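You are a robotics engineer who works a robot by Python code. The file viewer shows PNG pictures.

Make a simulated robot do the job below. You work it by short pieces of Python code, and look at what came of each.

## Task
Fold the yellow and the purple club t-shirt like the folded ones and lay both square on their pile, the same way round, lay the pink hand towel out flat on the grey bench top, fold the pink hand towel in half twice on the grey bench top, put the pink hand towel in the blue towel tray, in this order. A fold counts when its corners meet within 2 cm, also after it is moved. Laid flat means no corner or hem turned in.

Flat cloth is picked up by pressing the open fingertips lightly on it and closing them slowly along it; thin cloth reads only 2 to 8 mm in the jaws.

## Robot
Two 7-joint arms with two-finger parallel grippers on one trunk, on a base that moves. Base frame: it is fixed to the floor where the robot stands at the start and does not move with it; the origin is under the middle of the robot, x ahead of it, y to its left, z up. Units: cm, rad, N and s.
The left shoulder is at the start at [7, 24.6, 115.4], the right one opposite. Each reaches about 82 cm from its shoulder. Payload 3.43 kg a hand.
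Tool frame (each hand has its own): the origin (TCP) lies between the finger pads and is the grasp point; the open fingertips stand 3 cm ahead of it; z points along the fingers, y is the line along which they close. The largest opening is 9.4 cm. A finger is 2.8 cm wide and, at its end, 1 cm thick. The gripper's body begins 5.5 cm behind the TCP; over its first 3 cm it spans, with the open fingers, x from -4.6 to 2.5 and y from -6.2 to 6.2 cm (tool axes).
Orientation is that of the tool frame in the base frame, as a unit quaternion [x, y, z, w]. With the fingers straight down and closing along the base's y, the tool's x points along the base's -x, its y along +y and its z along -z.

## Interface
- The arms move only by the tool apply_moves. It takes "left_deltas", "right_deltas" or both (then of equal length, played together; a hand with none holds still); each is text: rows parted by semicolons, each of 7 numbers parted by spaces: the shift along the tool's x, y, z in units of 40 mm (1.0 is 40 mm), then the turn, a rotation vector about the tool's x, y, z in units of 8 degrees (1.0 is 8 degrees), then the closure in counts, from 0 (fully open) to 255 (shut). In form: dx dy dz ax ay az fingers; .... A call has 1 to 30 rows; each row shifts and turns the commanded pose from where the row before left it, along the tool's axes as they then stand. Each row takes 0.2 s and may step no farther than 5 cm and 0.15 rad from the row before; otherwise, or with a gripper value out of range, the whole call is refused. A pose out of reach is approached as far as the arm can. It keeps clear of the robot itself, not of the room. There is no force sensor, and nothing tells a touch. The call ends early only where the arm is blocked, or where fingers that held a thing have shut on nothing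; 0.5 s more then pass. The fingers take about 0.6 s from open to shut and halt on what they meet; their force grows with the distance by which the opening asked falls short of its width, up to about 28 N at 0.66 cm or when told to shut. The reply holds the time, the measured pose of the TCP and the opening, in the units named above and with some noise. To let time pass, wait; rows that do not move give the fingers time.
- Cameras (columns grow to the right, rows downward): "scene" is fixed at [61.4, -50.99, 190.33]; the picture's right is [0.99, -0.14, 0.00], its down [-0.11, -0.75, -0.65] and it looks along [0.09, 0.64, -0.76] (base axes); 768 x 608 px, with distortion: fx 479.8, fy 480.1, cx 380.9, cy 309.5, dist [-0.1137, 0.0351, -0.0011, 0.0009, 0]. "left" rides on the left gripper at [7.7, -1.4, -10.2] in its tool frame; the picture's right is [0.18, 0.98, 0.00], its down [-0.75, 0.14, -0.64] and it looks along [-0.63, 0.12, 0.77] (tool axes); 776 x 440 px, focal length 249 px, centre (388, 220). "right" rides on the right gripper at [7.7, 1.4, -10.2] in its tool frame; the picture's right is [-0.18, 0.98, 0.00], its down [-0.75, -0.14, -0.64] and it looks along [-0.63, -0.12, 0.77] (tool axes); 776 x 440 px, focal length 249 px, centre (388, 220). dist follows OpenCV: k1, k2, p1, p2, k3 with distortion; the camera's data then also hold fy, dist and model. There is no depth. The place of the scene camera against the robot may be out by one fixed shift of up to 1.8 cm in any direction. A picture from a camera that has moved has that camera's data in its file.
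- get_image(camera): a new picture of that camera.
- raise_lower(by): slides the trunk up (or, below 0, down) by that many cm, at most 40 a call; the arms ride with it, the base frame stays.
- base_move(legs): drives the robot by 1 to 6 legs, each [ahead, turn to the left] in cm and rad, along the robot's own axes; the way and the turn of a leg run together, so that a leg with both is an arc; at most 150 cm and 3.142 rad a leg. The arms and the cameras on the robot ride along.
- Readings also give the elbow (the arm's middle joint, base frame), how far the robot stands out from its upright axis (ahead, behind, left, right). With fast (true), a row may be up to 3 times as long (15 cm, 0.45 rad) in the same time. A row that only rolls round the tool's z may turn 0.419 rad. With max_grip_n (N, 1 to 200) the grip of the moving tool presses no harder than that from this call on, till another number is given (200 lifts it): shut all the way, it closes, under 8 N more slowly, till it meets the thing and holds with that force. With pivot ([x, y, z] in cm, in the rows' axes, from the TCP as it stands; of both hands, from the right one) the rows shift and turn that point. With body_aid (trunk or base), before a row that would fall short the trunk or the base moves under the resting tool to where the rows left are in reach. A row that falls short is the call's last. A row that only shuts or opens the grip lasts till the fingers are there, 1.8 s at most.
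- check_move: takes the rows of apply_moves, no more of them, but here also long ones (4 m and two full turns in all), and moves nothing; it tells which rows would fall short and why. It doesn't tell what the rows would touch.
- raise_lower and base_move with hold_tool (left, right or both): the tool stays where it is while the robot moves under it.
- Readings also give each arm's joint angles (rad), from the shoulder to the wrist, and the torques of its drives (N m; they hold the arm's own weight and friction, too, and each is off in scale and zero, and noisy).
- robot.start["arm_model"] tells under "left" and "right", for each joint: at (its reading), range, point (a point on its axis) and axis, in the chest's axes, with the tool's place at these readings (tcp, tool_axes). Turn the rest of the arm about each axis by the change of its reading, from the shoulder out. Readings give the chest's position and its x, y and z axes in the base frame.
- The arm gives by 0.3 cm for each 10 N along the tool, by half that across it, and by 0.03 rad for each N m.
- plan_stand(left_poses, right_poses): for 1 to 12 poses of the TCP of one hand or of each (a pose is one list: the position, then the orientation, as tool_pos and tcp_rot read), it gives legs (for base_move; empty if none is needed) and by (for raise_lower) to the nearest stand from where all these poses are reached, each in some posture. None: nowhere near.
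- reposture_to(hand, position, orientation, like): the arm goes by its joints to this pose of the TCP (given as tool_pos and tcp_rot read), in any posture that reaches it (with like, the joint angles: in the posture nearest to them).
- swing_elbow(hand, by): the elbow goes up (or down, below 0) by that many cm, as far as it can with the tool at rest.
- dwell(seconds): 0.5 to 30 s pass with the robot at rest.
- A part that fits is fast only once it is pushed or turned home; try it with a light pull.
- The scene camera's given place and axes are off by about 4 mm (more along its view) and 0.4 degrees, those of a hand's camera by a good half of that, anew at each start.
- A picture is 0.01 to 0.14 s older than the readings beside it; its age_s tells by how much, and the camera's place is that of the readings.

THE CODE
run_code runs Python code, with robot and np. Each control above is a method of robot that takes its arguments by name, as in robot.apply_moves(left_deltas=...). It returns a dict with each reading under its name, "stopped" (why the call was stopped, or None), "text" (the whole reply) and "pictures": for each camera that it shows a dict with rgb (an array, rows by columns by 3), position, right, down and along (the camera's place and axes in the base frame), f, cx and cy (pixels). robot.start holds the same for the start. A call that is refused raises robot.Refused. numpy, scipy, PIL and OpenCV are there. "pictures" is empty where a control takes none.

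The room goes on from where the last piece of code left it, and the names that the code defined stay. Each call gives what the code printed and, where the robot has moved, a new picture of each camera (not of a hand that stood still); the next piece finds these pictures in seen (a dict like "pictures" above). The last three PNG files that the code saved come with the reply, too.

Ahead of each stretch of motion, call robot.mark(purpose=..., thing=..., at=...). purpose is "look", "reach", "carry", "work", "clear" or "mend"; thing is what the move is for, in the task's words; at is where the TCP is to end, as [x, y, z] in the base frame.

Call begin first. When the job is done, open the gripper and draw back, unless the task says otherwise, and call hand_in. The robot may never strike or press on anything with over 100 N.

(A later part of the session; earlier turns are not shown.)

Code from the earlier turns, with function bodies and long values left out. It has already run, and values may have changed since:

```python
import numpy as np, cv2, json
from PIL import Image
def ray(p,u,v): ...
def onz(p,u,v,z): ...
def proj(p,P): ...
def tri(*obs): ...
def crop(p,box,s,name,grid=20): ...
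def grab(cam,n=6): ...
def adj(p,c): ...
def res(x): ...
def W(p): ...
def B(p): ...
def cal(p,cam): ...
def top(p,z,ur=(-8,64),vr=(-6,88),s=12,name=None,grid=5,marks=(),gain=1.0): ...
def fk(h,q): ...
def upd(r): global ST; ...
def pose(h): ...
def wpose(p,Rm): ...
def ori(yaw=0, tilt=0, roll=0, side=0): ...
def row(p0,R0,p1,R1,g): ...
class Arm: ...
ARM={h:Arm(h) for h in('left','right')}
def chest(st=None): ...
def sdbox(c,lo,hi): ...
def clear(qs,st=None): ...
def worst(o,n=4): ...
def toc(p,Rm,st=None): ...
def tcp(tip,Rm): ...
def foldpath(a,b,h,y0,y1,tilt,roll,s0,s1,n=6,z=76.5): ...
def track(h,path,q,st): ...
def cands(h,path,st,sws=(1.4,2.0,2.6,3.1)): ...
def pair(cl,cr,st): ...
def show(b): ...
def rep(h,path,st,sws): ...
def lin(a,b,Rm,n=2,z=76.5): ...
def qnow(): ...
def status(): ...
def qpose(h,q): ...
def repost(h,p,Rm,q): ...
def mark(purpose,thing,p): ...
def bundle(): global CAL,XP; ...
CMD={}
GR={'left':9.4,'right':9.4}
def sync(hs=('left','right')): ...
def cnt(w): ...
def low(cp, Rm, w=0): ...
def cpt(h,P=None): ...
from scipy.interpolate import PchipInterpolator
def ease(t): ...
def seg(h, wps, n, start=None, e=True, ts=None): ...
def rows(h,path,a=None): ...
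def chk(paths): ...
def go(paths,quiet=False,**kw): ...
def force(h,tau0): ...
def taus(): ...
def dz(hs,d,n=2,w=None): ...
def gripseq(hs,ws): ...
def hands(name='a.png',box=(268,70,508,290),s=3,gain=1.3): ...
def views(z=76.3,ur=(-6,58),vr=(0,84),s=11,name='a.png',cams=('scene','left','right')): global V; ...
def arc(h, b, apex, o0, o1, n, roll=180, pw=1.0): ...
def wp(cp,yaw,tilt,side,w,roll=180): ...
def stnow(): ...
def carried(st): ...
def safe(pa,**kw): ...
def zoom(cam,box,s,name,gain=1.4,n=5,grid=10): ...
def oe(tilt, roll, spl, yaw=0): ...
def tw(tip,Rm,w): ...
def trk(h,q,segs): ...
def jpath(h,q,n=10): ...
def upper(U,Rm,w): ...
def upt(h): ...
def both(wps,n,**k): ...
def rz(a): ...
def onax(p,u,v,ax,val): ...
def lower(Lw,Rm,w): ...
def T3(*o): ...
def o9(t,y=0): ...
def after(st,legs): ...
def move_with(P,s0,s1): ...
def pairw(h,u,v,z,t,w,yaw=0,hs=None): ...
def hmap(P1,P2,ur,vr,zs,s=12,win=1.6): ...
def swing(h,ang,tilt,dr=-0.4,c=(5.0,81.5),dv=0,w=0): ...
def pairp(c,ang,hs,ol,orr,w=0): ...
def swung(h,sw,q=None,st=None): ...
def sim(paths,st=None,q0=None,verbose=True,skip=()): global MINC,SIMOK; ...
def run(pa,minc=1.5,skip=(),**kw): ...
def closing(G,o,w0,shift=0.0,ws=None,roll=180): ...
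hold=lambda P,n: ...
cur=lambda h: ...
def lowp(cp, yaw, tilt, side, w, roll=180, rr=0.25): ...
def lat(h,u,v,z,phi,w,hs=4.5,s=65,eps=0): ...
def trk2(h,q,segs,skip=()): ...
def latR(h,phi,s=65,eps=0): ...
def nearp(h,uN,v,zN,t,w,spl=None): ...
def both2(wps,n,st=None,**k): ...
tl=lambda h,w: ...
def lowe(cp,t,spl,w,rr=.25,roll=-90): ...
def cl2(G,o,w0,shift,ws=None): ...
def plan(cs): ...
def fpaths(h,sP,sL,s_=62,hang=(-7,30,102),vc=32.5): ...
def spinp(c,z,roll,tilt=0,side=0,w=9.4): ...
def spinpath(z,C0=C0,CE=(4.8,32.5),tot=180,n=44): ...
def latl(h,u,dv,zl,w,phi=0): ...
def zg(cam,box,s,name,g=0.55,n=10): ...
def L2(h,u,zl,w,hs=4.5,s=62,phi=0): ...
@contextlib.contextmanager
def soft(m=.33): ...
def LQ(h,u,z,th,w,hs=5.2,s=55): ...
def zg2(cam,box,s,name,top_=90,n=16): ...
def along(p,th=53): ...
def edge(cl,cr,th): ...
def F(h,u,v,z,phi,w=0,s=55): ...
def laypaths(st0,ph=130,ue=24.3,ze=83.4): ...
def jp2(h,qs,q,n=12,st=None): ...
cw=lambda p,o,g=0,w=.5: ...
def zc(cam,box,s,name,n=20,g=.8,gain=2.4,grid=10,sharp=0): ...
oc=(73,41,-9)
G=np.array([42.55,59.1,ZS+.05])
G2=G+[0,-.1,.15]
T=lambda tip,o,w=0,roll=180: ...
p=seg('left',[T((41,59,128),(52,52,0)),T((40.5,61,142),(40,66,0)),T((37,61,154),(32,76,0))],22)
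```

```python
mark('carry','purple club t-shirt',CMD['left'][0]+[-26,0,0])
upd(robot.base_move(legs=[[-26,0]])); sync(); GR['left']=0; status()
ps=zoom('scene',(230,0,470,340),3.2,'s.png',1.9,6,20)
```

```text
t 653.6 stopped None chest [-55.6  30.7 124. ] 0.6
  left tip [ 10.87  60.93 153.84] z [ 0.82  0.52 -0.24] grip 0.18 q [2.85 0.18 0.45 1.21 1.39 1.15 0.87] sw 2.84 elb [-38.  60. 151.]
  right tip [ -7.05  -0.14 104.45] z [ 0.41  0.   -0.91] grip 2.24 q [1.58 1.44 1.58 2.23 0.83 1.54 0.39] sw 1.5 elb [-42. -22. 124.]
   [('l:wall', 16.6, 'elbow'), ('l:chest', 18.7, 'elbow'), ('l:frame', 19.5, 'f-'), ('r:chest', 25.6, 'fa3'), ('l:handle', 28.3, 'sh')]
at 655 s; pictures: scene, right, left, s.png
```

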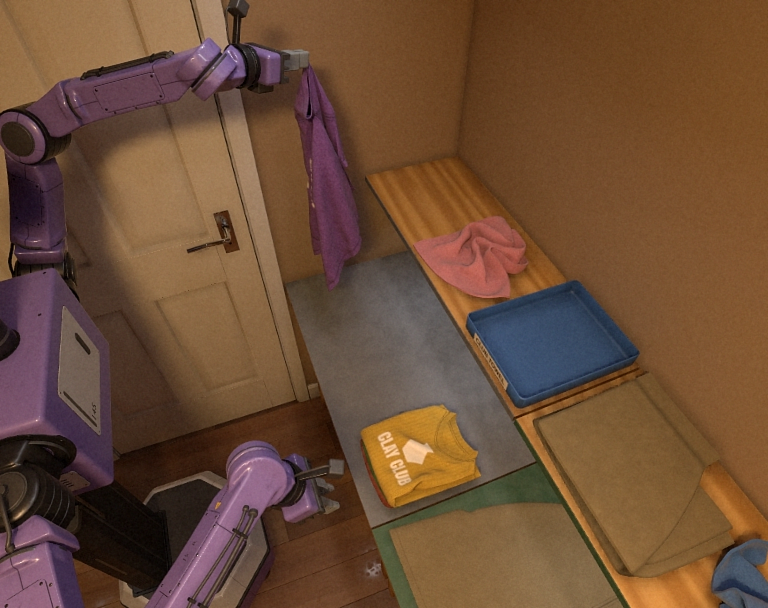

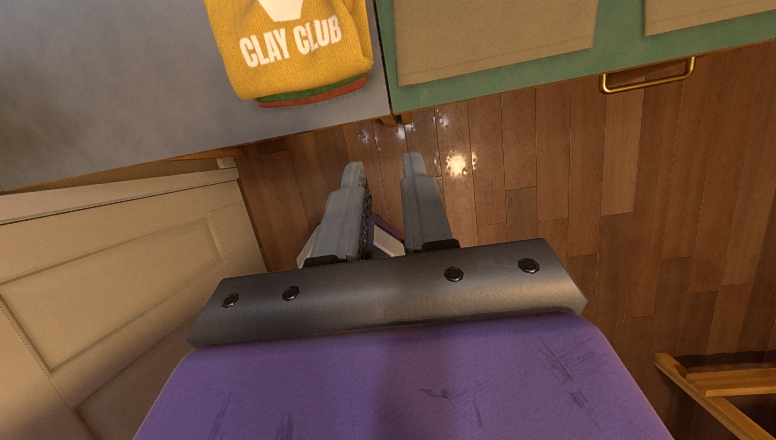

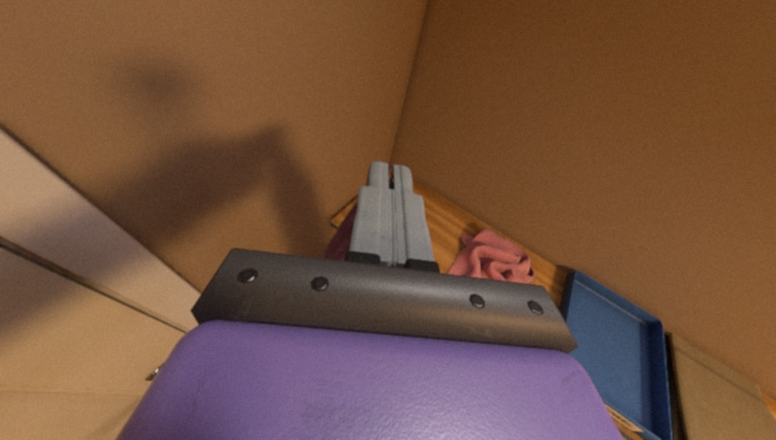

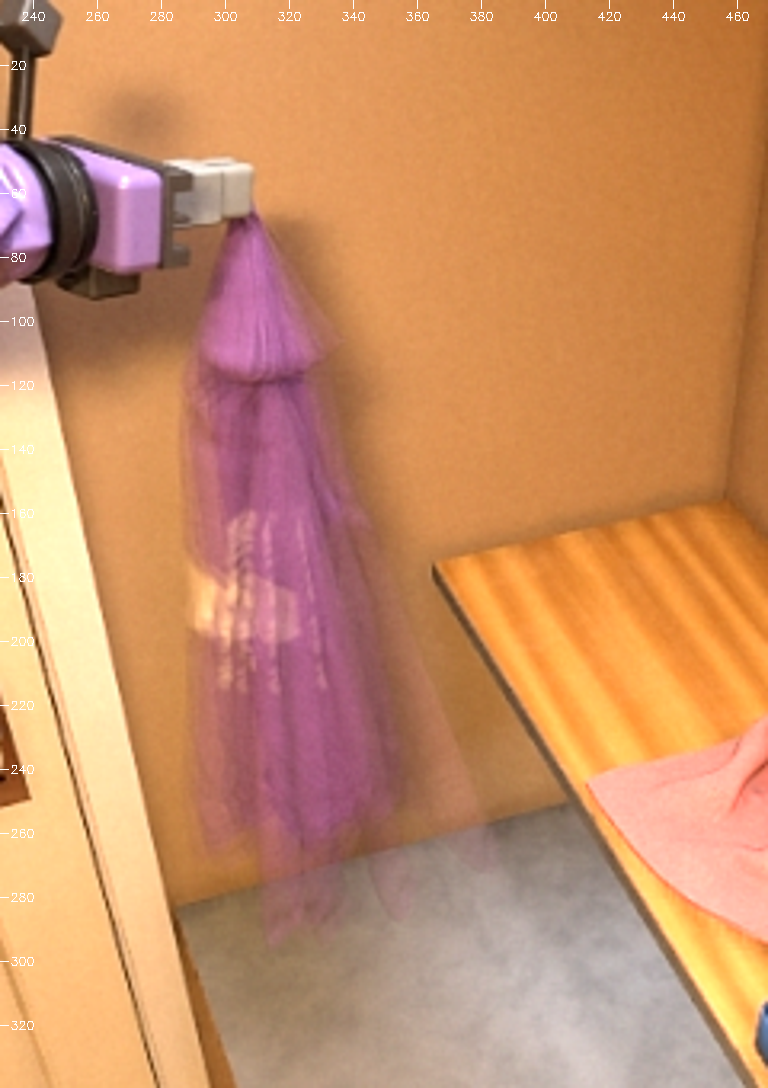

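```python
upd(robot.dwell(seconds=3))
def film(n=5,box=(260,40,390,310),s=2.2,name='s.png',dt=0,cam='scene',gain=1.9):
    import time
    ims=[]
    for i in range(n):
        r=robot.get_image(camera=cam); p=r['pictures'][cam] if 'pictures' in r else r
        ims.append(np.array(Image.fromarray(np.clip(p['rgb']*gain,0,255).astype(np.uint8)).crop(box).resize((int((box[2]-box[0])*s),int((box[3]-box[1])*s)),Image.BICUBIC)))
        if dt: time.sleep(dt)
    Image.fromarray(np.hstack(ims)).save(name)
film(5,s=2.6,dt=.1)
```

```text
at 661 s; pictures: scene, s.png
```

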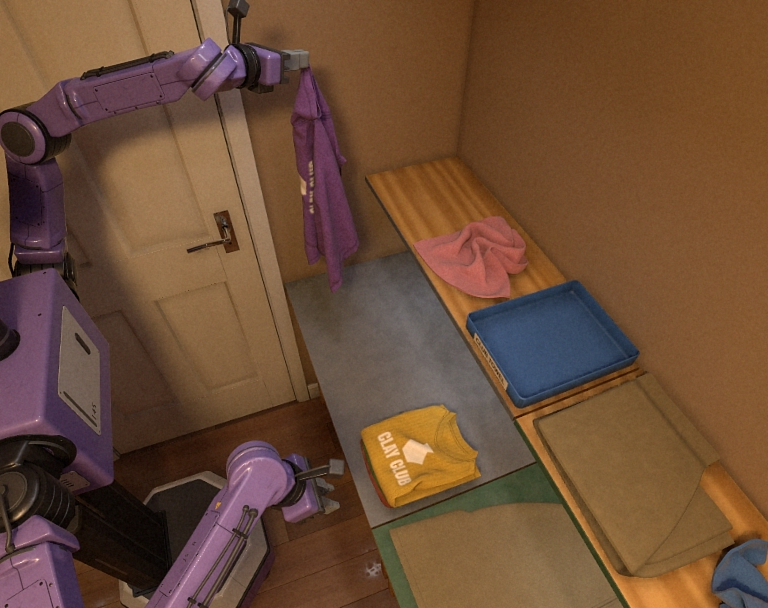

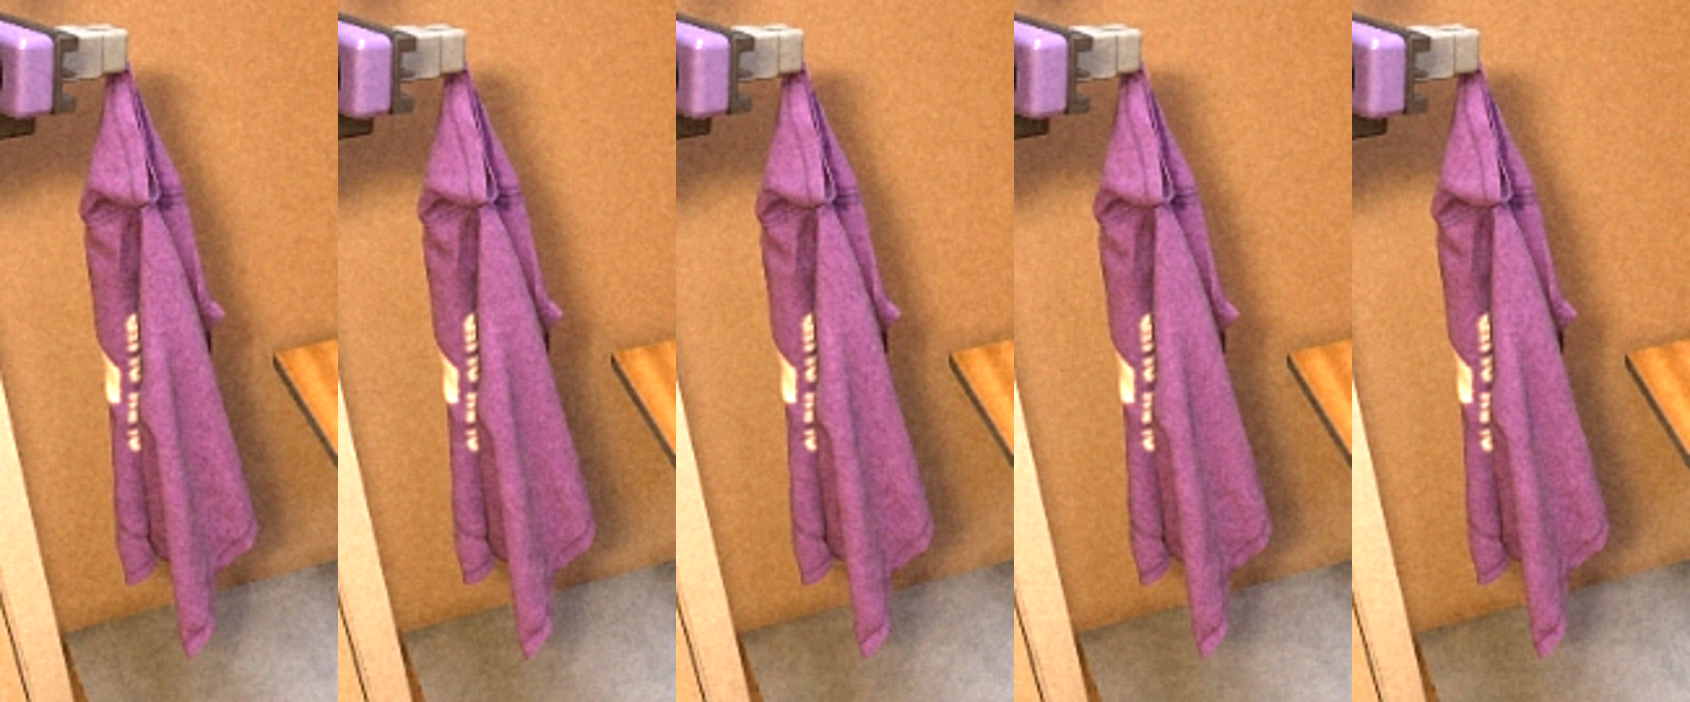

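```python
ps=zc('scene',(285,140,375,305),6.5,'s.png',6,1,2.3,10,1.0)
for n,xy,zs in [('cuff',(309,264),(96,99,102)),('low',(334,293),(90,93,96)),('rightpt',(359,243),(104,108,112)),('neck',(345,161),(126,129))]:
    print(n,[onax(ps,*xy,2,z).round(1) for z in zs])
```

```text
cuff [array([ 6.7, 66.8, 96. ]), array([ 6.2, 63.7, 99. ]), array([  5.7,  60.6, 102. ])]
low [array([11.1, 59.2, 90. ]), array([10.5, 56.6, 93. ]), array([ 9.9, 53.9, 96. ])]
rightpt [array([ 19.8,  61.4, 104. ]), array([ 18.5,  57.1, 108. ]), array([ 17.2,  52.9, 112. ])]
neck [array([ 19. ,  66.6, 126. ]), array([ 17.7,  62.1, 129. ])]
at 661 s; pictures: s.png
```

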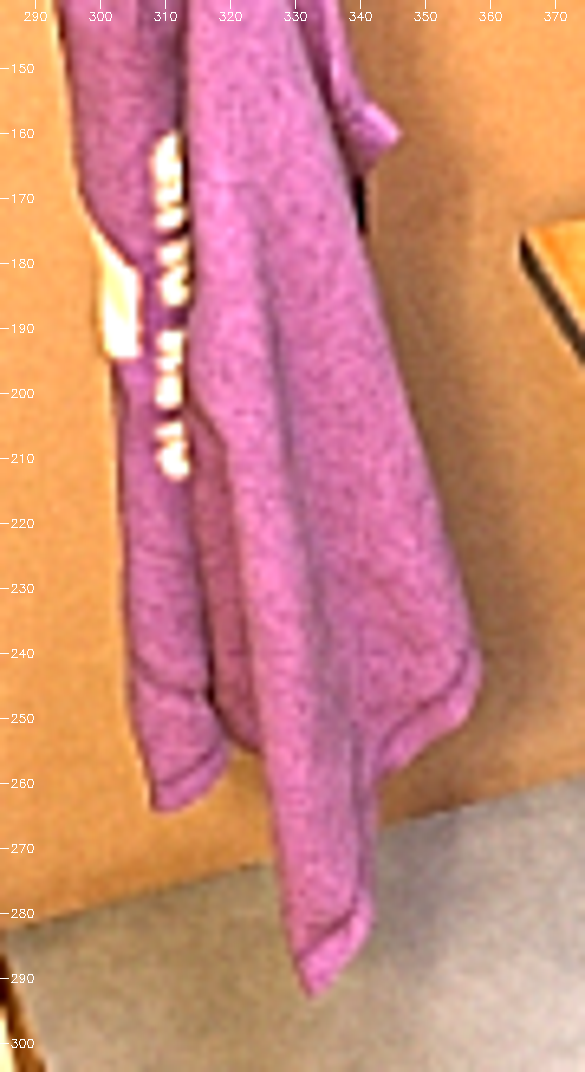

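```python
def rollpath(h,wps,n,start=None):
    # wps: (tip,(yaw,tilt,side,roll),w) interpolated in these angles
    pts=[start]+list(wps); d=np.array([np.linalg.norm(np.subtract(pts[i+1][0],pts[i][0]))+.22*np.linalg.norm(np.subtract(pts[i+1][1],pts[i][1]))+1e-3 for i in range(len(wps))]); ts=np.r_[0,np.cumsum(d)]/d.sum(); ts[-1]=1
    t=np.linspace(0,1,n+1)[1:]; t=np.clip(.5*t+.5*ease(t),0,1)
    X=PchipInterpolator(ts,np.array([np.r_[p[0],p[1],p[2]] for p in pts],float))(t)
    return [tw(x[:3],ori(x[3],x[4],x[6],x[5]),x[7]) for x in X]
tipc=lambda h:CMD[h][0]+3*CMD[h][1][:,2]
st_r=(tipc('right'),(0,24,0,180),2.4)
for rl in (360,340,180):
  for yaw,tl in ((30,90),(35,75),(45,90)):
    pr_=rollpath('right',[((-7,15,101),(yaw*.5,55,0,180+(rl-180)*.5),4),((-6,36,96),(yaw,tl,0,rl),5),((5,49,95),(yaw,tl,0,rl),5)],32,st_r)
    print(rl,yaw,tl); 
    with soft(): print(trk2('right',qnow()['right'],[(None,pr_)]))
```

```text
360 30 90
('err 10.5 lim j3 0.00 |j6|min 0.06 dq 0.54', [('r:chest', -6.4, 'elbow@30'), ('r:bench', 11.4, 'cam@32'), ('r:pile', 18.6, 'cam@30')], [0.2, -0.3, 2.6, 1.3, -0.4, 0.1, 3.0])
360 35 75
('err 0.7 lim j3 0.00 |j6|min 0.50 dq 0.43', [('r:chest', -5.2, 'elbow@30'), ('r:bench', 14.9, 'cam@32'), ('r:pile', 20.8, 'body-@29')], [0.3, -0.3, 2.6, 1.4, -0.2, 0.5, 3.0])
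360 45 90
('err 0.2 lim j3 0.00 |j6|min 0.01 dq 0.60', [('r:chest', 3.1, 'elbow@30'), ('r:bench', 10.3, 'cam@32'), ('r:pile', 16.8, 'wrist@32')], [0.4, -0.1, 2.3, 1.2, 0.4, -0.0, 3.0])
340 30 90
('err 10.8 lim j3 0.00 |j6|min 0.09 dq 0.47', [('r:chest', -6.5, 'elbow@30'), ('r:bench', 12.2, 'cam@32'), ('r:pile', 16.7, 'cam@29')], [0.2, -0.3, 2.6, 1.3, -0.4, 0.1, 3.0])
340 35 75
('err 0.0 lim j7 0.00 |j6|min 0.51 dq 0.38', [('r:chest', -0.3, 'elbow@30'), ('r:bench', 14.0, 'cam@32'), ('r:pile', 19.2, 'cam@30')], [0.3, -0.2, 2.4, 1.3, -0.4, 0.5, 3.0])
340 45 90
('err 0.0 lim j7 0.00 |j6|min 0.00 dq 0.46', [('r:chest', 3.2, 'elbow@31'), ('r:bench', 9.6, 'cam@32'), ('r:pile', 15.6, 'cam@29')], [0.4, -0.1, 2.3, 1.2, 0.1, -0.0, 3.0])
180 30 90
('err 0.0 lim j4 0.04 |j6|min 0.97 dq 0.16', [('r:chest', 11.8, 'wrist@17'), ('r:bench', 14.7, 'box@32'), ('r:pile', 18.8, 'body+@28')], [1.0, 0.0, 1.4, 1.2, -1.1, 1.0, 1.8])
180 35 75
('err 0.0 lim j4 0.04 |j6|min 0.80 dq 0.11', [('r:chest', 13.2, 'wrist@16'), ('r:bench', 17.8, 'body+@32'), ('r:pile', 19.8, 'body+@28')], [1.1, 0.1, 1.5, 1.3, -0.5, 0.8, 1.4])
180 45 90
('err 0.0 lim j4 0.05 |j6|min 0.53 dq 0.17', [('r:bench', 13.9, 'box@32'), ('r:chest', 13.9, 'elbow@32'), ('r:pile', 16.4, 'body+@28')], [0.9, 0.1, 1.6, 1.2, -1.4, 0.5, 2.1])
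at 661 s; pictures: none, as the robot has not moved
```

```python
n=26
pr_=rollpath('right',[((-4,16,104),(18,58,0,180),4),((-4,33,100),(35,88,0,180),5)],n,st_r)
pl_=rollpath('left',[((12,49,151),(35,76,0,180),0)],n,(tipc('left'),(32.5,76,0,180),0))
mark('reach','purple club t-shirt free cuff',pr_[-1][0])
run({'left':pl_,'right':pr_},minc=4,skip=('purple',))
upd(robot.dwell(seconds=2))
pr=zc('right',(188,0,588,200),3,'r.png',3,1,1.8,20)
ps=zc('scene',(270,140,400,340),5,'s.png',3,1,2.3,10,1.0)
```

```text
sim 26 err {'left': 0, 'right': 0} lim {'left': (0.12, 1), 'right': (0.11, 4)} step {'left': [0.6, 0.009], 'right': [1.5, 0.062]} dq {'left': 0.01, 'right': 0.11} 
    [('r:chest', 15.2, 'wrist@17'), ('l:chest', 15.3, 'elbow@25'), ('l:wall', 16.9, 'elbow@0'), ('r:pile', 19.6, 'body+@25'), ('l:frame', 19.8, 'f-@0')] 
    {'left': [2.72, -0.1, 0.5, 1.03, 1.42, 1.34, 0.93], 'right': [0.94, 0.74, 1.48, 2.04, -1.08, 0.95, 1.6]}
err {'left': ([-0.15, 0.01, 0.03], 0.006), 'right': ([-0.15, 0.02, 0.02], 0.003)}
t 666.9 stopped None chest [-55.7  30.7 124. ] 0.6
  left tip [ 11.86  49.   151.02] z [ 0.8   0.55 -0.25] grip 0.18 q [ 2.72 -0.09  0.51  1.03  1.4   1.35  0.92] sw -3.12 elb [-35.  52. 149.]
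  right tip [ -4.15  33.02 100.02] z [ 0.82  0.57 -0.03] grip 5.07 q [ 0.94  0.74  1.48  2.04 -1.09  0.95  1.6 ] sw 1.48 elb [-30. -11. 110.]
   [('l:chest', 15.4, 'elbow'), ('r:chest', 15.7, 'fa2'), ('r:pile', 19.7, 'body+'), ('l:wall', 20.5, 'sh'), ('r:bench', 22.8, 'body+')]
at 669 s; pictures: scene, right, left, r.png, s.png
```

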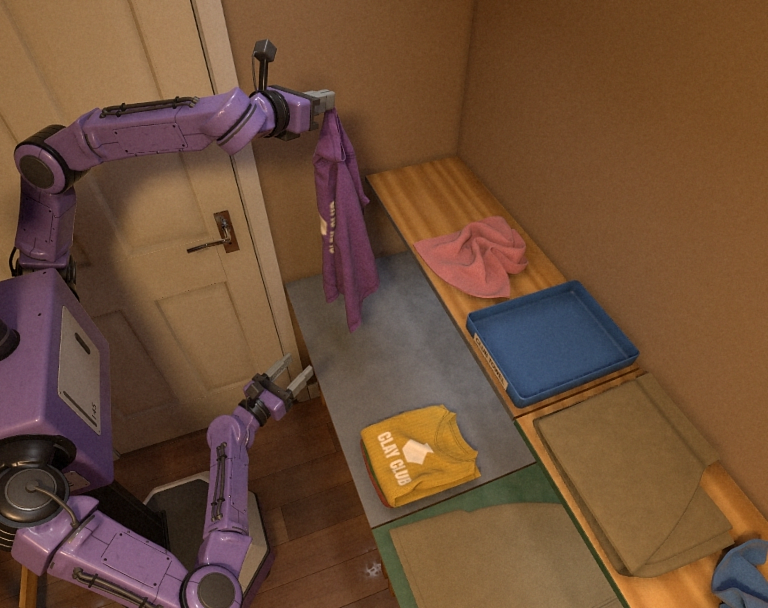

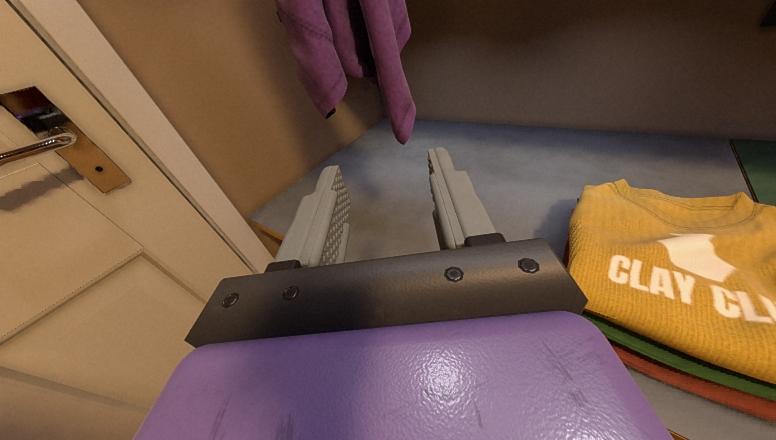

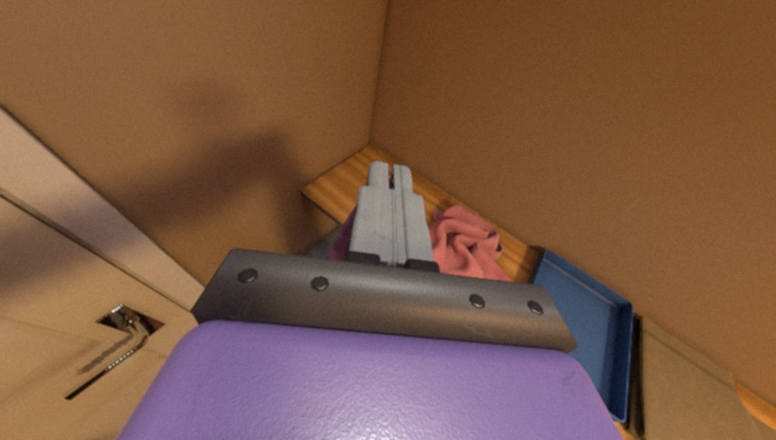

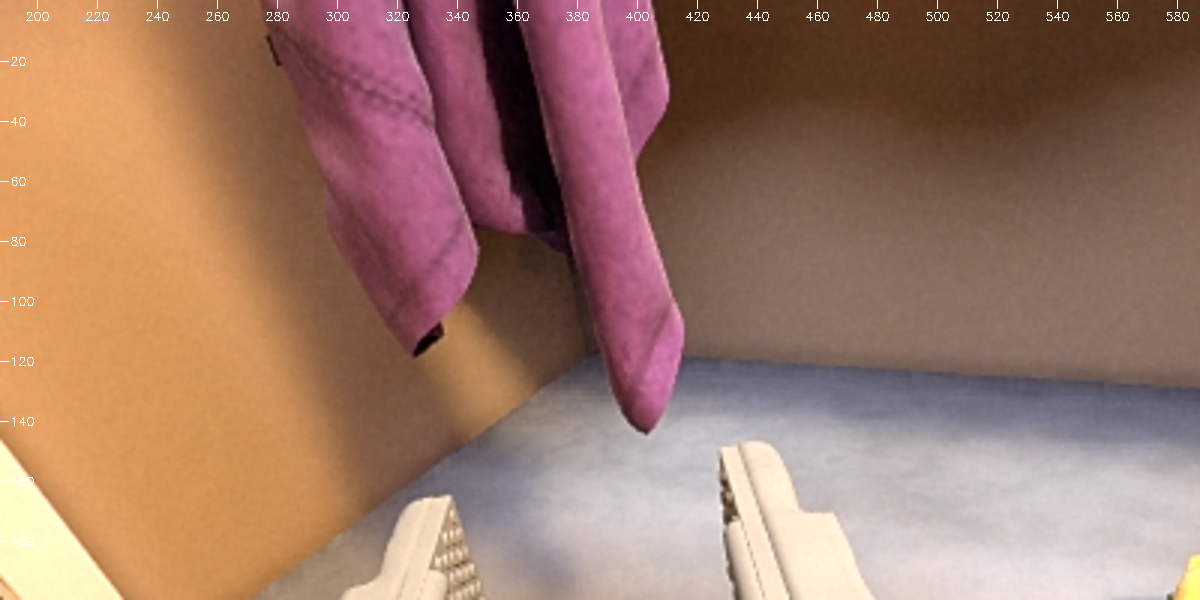

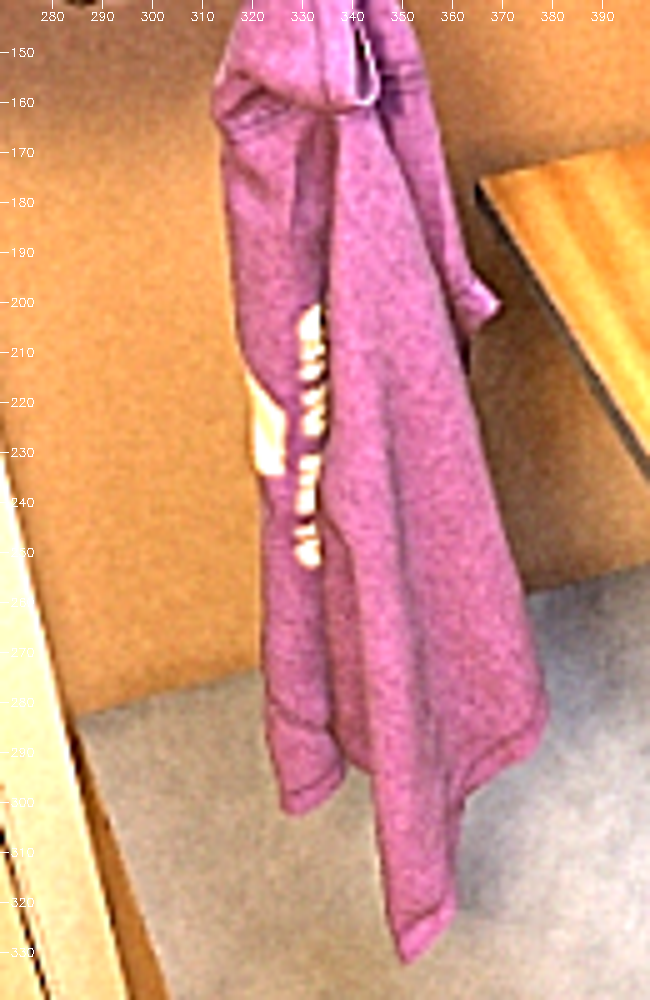

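```python
pr=zc('right',(270,0,400,140),7,'r.png',4,1,2.4,10)
ps=zc('scene',(310,265,360,315),16,'s.png',4,1,2.3,5,1.0)
print(T3((ps,326.5,302.5),(pr,326,118)),T3((ps,338.5,293),(pr,347,84)),T3((ps,350.5,332.5),(pr,403,144)),T3((ps,335,286),(pr,332,43)))
```

```text
(array([ 6.7, 49.5, 98.2]), [0.07, 0.07]) (array([ 10.1,  48.4, 101.2]), [0.38, 0.38]) (array([10.2, 41.3, 94. ]), [0.07, 0.07]) (array([  9. ,  47.5, 105.4]), [0.07, 0.07])
at 669 s; pictures: r.png, s.png
```

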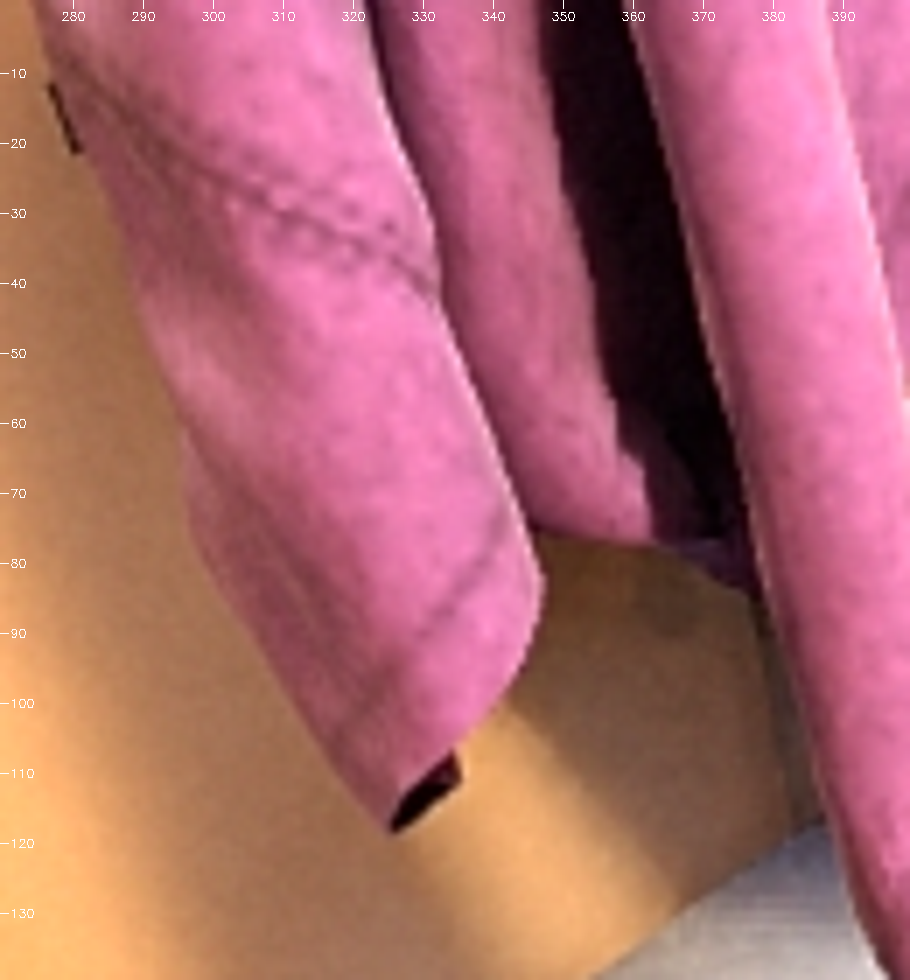

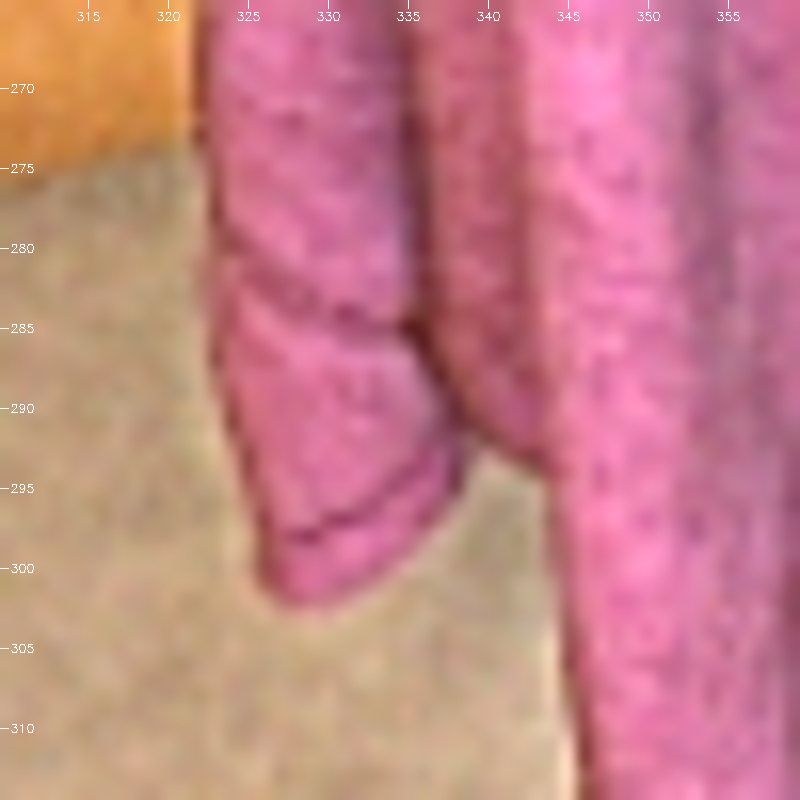

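```python
pr_=rollpath('right',[((1.5,46.5,99.6),(22,88,0,180),6.2),((8.7,50.2,99.4),(20,88,0,180),6.2)],14,(tipc('right'),(35,88,0,180),5))
run({'right':pr_},minc=4,skip=('purple',))
pr=zc('right',(268,20,508,240),4,'r.png',2,1,2.0,10)
ps=zc('scene',(290,265,370,335),12,'s.png',2,1,2.3,5,1.0)
```

```text
sim 14 err {'right': 0} lim {'right': (0.28, 2)} step {'right': [1.9, 0.031]} dq {'right': 0.1} 
    [('r:chest', 12.4, 'elbow@13'), ('l:chest', 15.4, 'elbow@0'), ('r:bench', 18.5, 'box@13'), ('r:pile', 19.8, 'body+@0'), ('l:wall', 20.5, 'sh@0')] 
    {'right': [0.97, -0.12, 1.6, 1.06, -0.96, 1.05, 1.51]}
err {'right': ([-0.12, -0.06, 0.06], 0.002)}
t 672.5 stopped None chest [-55.7  30.7 124. ] 0.6
  left tip [ 11.83  49.   151.04] z [ 0.79  0.56 -0.25] grip 0.18 q [ 2.73 -0.09  0.51  1.03  1.4   1.35  0.92] sw -3.12 elb [-35.  52. 149.]
  right tip [ 8.58 50.13 99.45] z [ 0.94  0.34 -0.04] grip 6.27 q [ 0.98 -0.11  1.6   1.07 -0.96  1.06  1.5 ] sw 1.35 elb [-25.  13. 108.]
   [('r:chest', 12.4, 'elbow'), ('l:chest', 15.4, 'elbow'), ('r:bench', 18.6, 'box'), ('l:wall', 20.5, 'sh'), ('r:handle', 23.7, 'body-')]
at 672 s; pictures: scene, right, r.png, s.png
```

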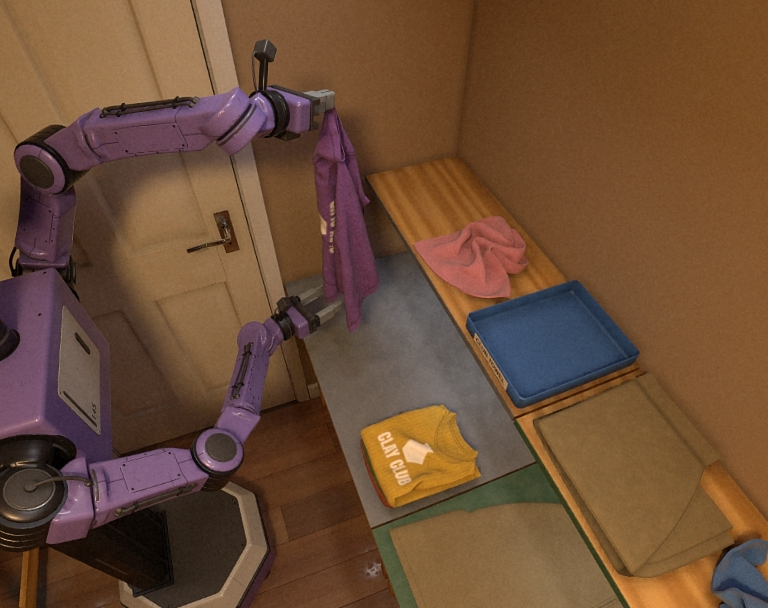

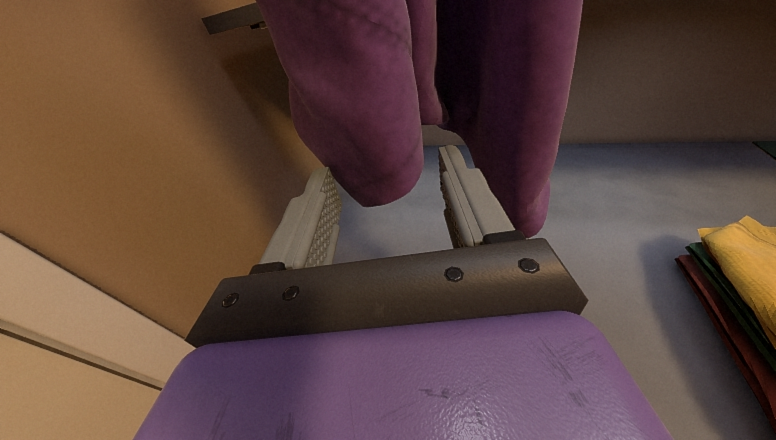

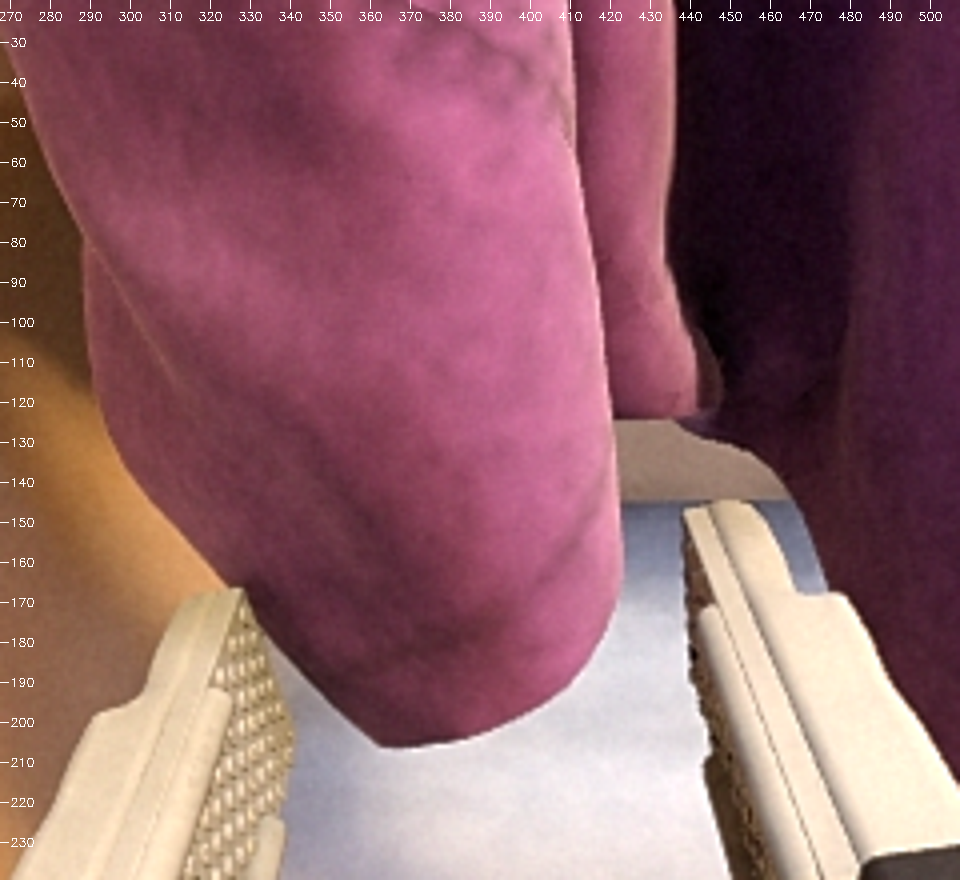

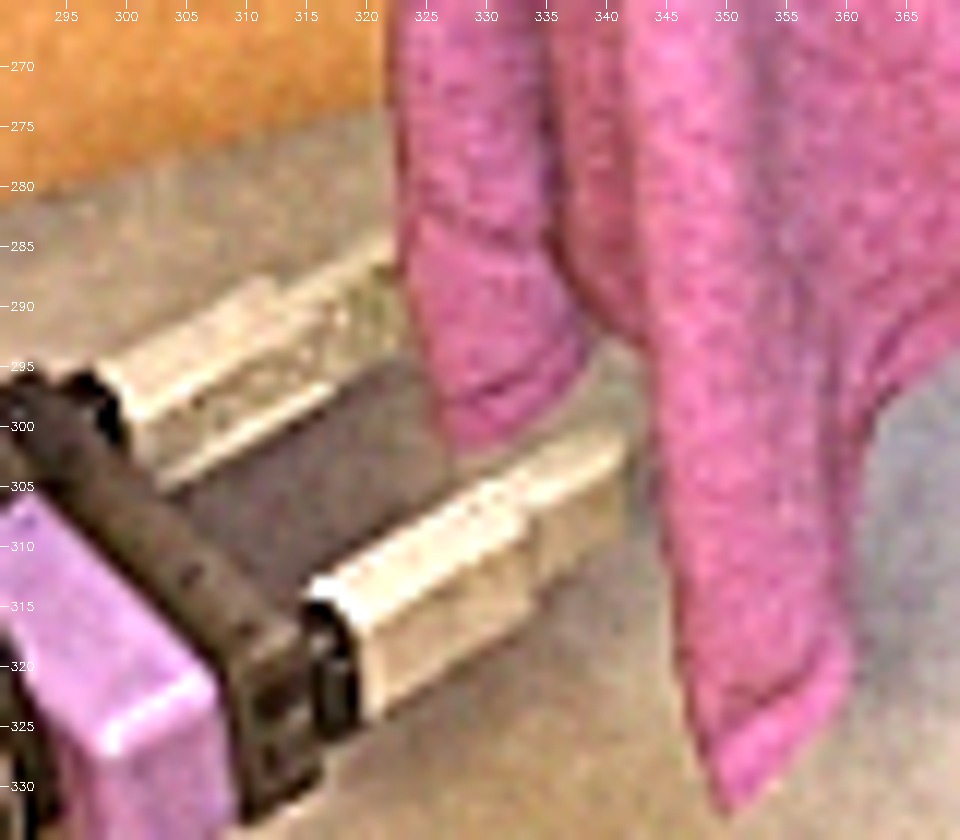

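```python
o=(20,88,0)
p=[T((9.2,50.5,99.6),o,5.2),T((9.4,50.6,99.7),o,4),T((9.4,50.6,99.7),o,2.8),T((9.4,50.6,99.7),o,1.6)]+hold(T((9.4,50.6,99.7),o,0),3)
run({'right':p},minc=4,skip=('purple',))
pr=zc('right',(268,20,508,240),4,'r.png',2,1,2.0,10)
ps=zc('scene',(290,265,370,335),12,'s.png',2,1,2.3,5,1.0)
```

```text
sim 7 err {'right': 0} lim {'right': (0.26, 2)} step {'right': [0.6, 0]} dq {'right': 0.04} 
    [('r:chest', 12.4, 'elbow@1'), ('l:chest', 15.4, 'elbow@0'), ('r:bench', 18.6, 'box@0'), ('l:wall', 20.5, 'sh@0'), ('r:handle', 23.5, 'body-@1')] 
    {'right': [0.99, -0.14, 1.61, 1.02, -0.95, 1.02, 1.52]}
err {'right': ([-0.1, 0.06, 0.03], 0.003)}
t 679.9 stopped None chest [-55.7  30.7 124. ] 0.6
  left tip [ 11.85  49.03 151.03] z [ 0.79  0.56 -0.25] grip 0.18 q [ 2.73 -0.09  0.51  1.03  1.4   1.35  0.92] sw -3.12 elb [-35.  52. 149.]
  right tip [ 9.3  50.65 99.73] z [ 0.94  0.34 -0.03] grip 0.76 q [ 0.99 -0.14  1.6   1.02 -0.95  1.03  1.52] sw 1.35 elb [-25.  13. 109.]
   [('r:chest', 12.4, 'elbow'), ('l:chest', 15.4, 'elbow'), ('r:bench', 18.7, 'box'), ('l:wall', 20.5, 'sh'), ('r:handle', 23.4, 'body-')]
at 680 s; pictures: scene, right, r.png, s.png
```

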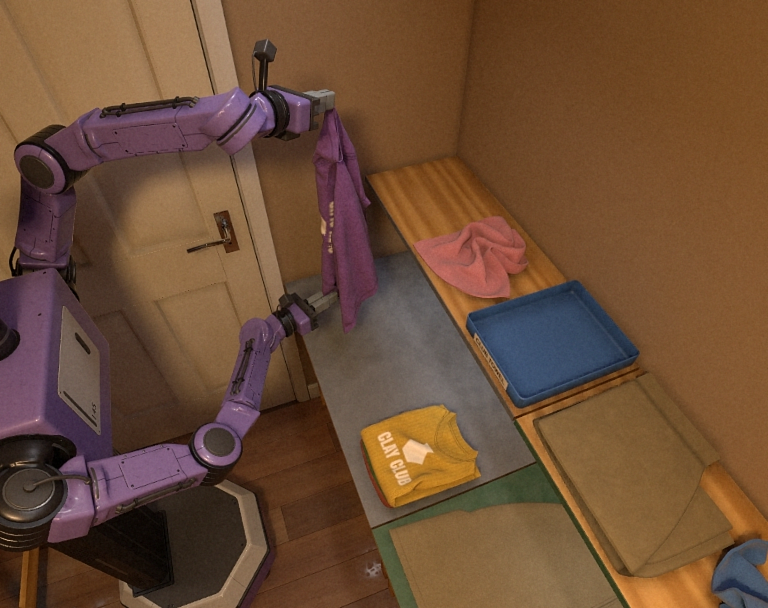

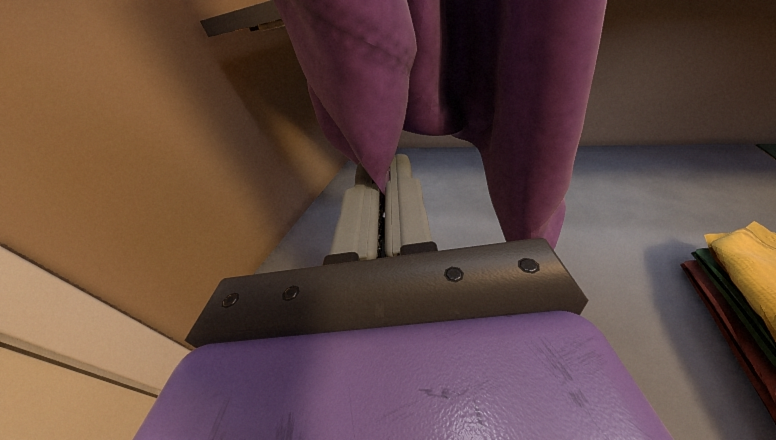

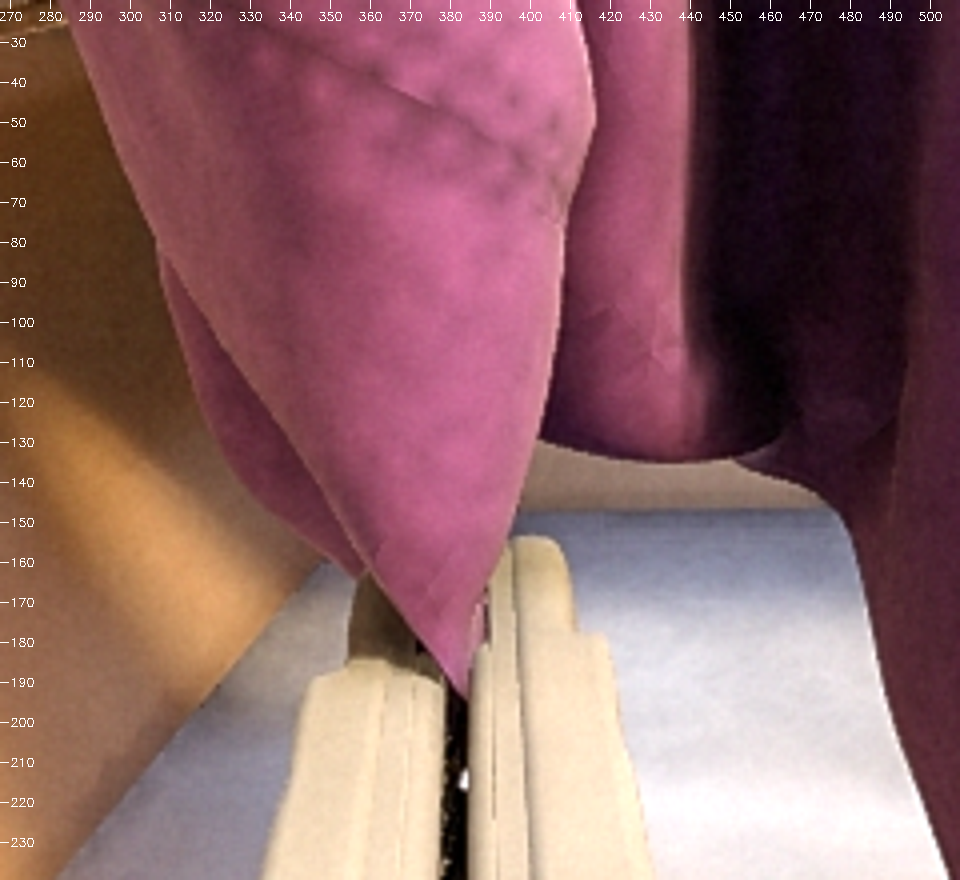

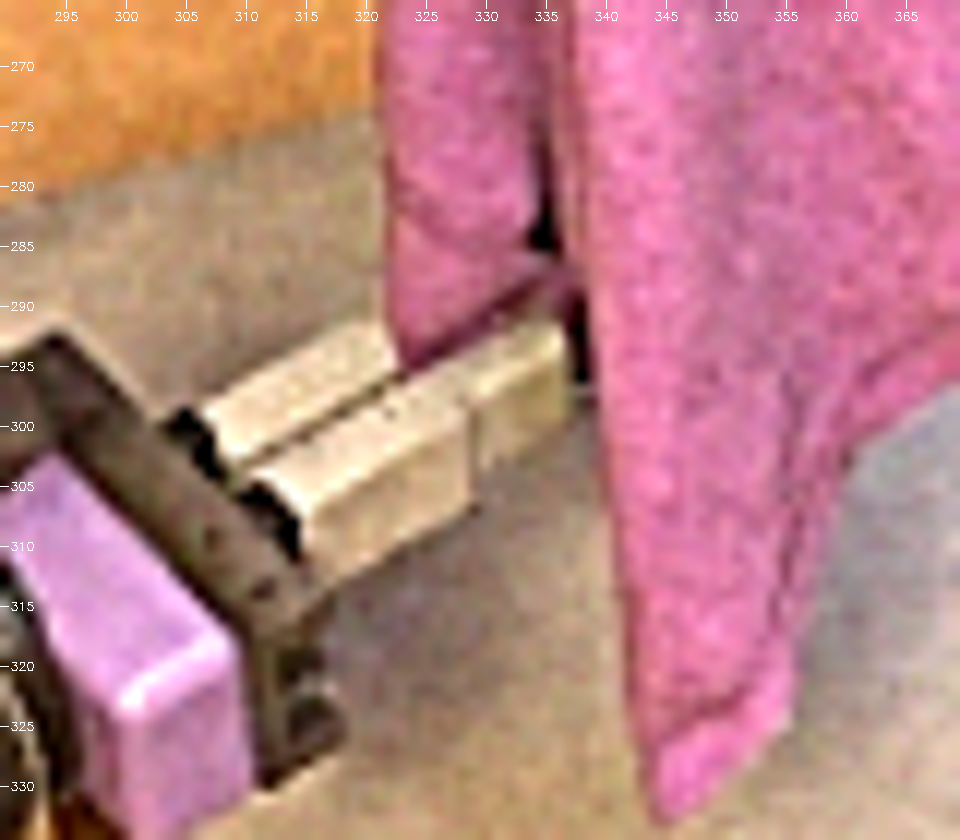

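```python
n=28
pr_=rollpath('right',[((8,38,107),(15,85,0,150),0),((7,24,128),(5,78,0,100),0)],n,(tipc('right'),(20,88,0,180),0))
pl_=rollpath('left',[((10,57,144),(28,74,0,180),0),((7,66,129),(20,68,0,180),0)],n,(tipc('left'),(35,76,0,180),0))
print(np.round([np.linalg.norm((a[0]+2*a[1][:,2])-(b[0]+2*b[1][:,2])) for a,b in zip(pr_,pl_)],0))
with soft(): sim({'left':pl_,'right':pr_},skip=('purple',))
```

```text
[51. 50. 49. 49. 48. 47. 46. 45. 44. 43. 42. 41. 40. 40. 39. 39. 38. 38. 38. 38. 39. 39. 39. 40. 40. 41. 41. 42.]
sim 28 err {'left': 0.01, 'right': 0} lim {'left': (0.0, 1), 'right': (0.29, 2)} step {'left': [1.3, 0.013], 'right': [1.7, 0.063]} dq {'left': 0.05, 'right': 0.08} 
    [('l:wall', 5.6, 'elbow@27'), ('l:frame', 12.0, 'body-@27'), ('r:chest', 12.8, 'elbow@0'), ('l:chest', 15.6, 'elbow@0'), ('r:bench', 19.0, 'box@0')] 
    {'left': [2.96, 0.57, 0.23, 1.98, 0.85, 0.83, 1.52], 'right': [1.81, 0.69, 1.57, 2.02, 0.03, 1.52, -0.4]}
at 680 s; pictures: none, as the robot has not moved
```

```python
pr_=rollpath('right',[((9,38,106),(15,85,0,150),0),((10,22.5,124),(5,80,0,100),0)],n,(tipc('right'),(20,88,0,180),0))
pl_=rollpath('left',[((11.5,58,141),(31,76,0,180),0),((10,68.5,124),(28,76,0,180),0)],n,(tipc('left'),(35,76,0,180),0))
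mark('work','purple club t-shirt',pr_[-1][0])
run({'left':pl_,'right':pr_},minc=5,skip=('purple',))
upd(robot.dwell(seconds=1))
ps=zc('scene',(260,130,480,400),4,'s.png',2,1,2.0,20,.6)
```

```text
sim 28 err {'left': 0.01, 'right': 0} lim {'left': (0.12, 1), 'right': (0.29, 2)} step {'left': [1.5, 0.007], 'right': [1.6, 0.062]} dq {'left': 0.05, 'right': 0.07} 
    [('l:wall', 9.9, 'elbow@27'), ('l:frame', 11.2, 'body-@27'), ('r:chest', 12.7, 'elbow@0'), ('l:chest', 15.5, 'elbow@0'), ('r:bench', 18.9, 'box@0')] 
    {'left': [2.74, 0.39, 0.16, 1.93, 0.48, 0.97, 1.98], 'right': [1.74, 0.71, 1.5, 1.97, -0.08, 1.39, -0.28]}
err {'left': ([-0.2, -0.03, 0.02], 0.001), 'right': ([-0.08, -0.01, 0.07], 0.003)}
t 686.0 stopped None chest [-55.7  30.7 124. ] 0.6
  left tip [  9.8   68.47 124.02] z [ 0.86  0.46 -0.24] grip 0.18 q [2.75 0.39 0.15 1.94 0.48 0.97 1.98] sw 2.7 elb [-36.  66. 148.]
  right tip [  9.92  22.49 124.06] z [ 0.98  0.09 -0.18] grip 0.76 q [ 1.73  0.72  1.51  1.97 -0.07  1.39 -0.29] sw 1.76 elb [-25. -10. 128.]
   [('l:wall', 9.9, 'elbow'), ('l:frame', 11.2, 'body-'), ('l:handle', 19.0, 'body-'), ('l:chest', 21.1, 'elbow'), ('arms', 22.5, 'wrist/cam')]
at 687 s; pictures: scene, right, left, s.png
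```

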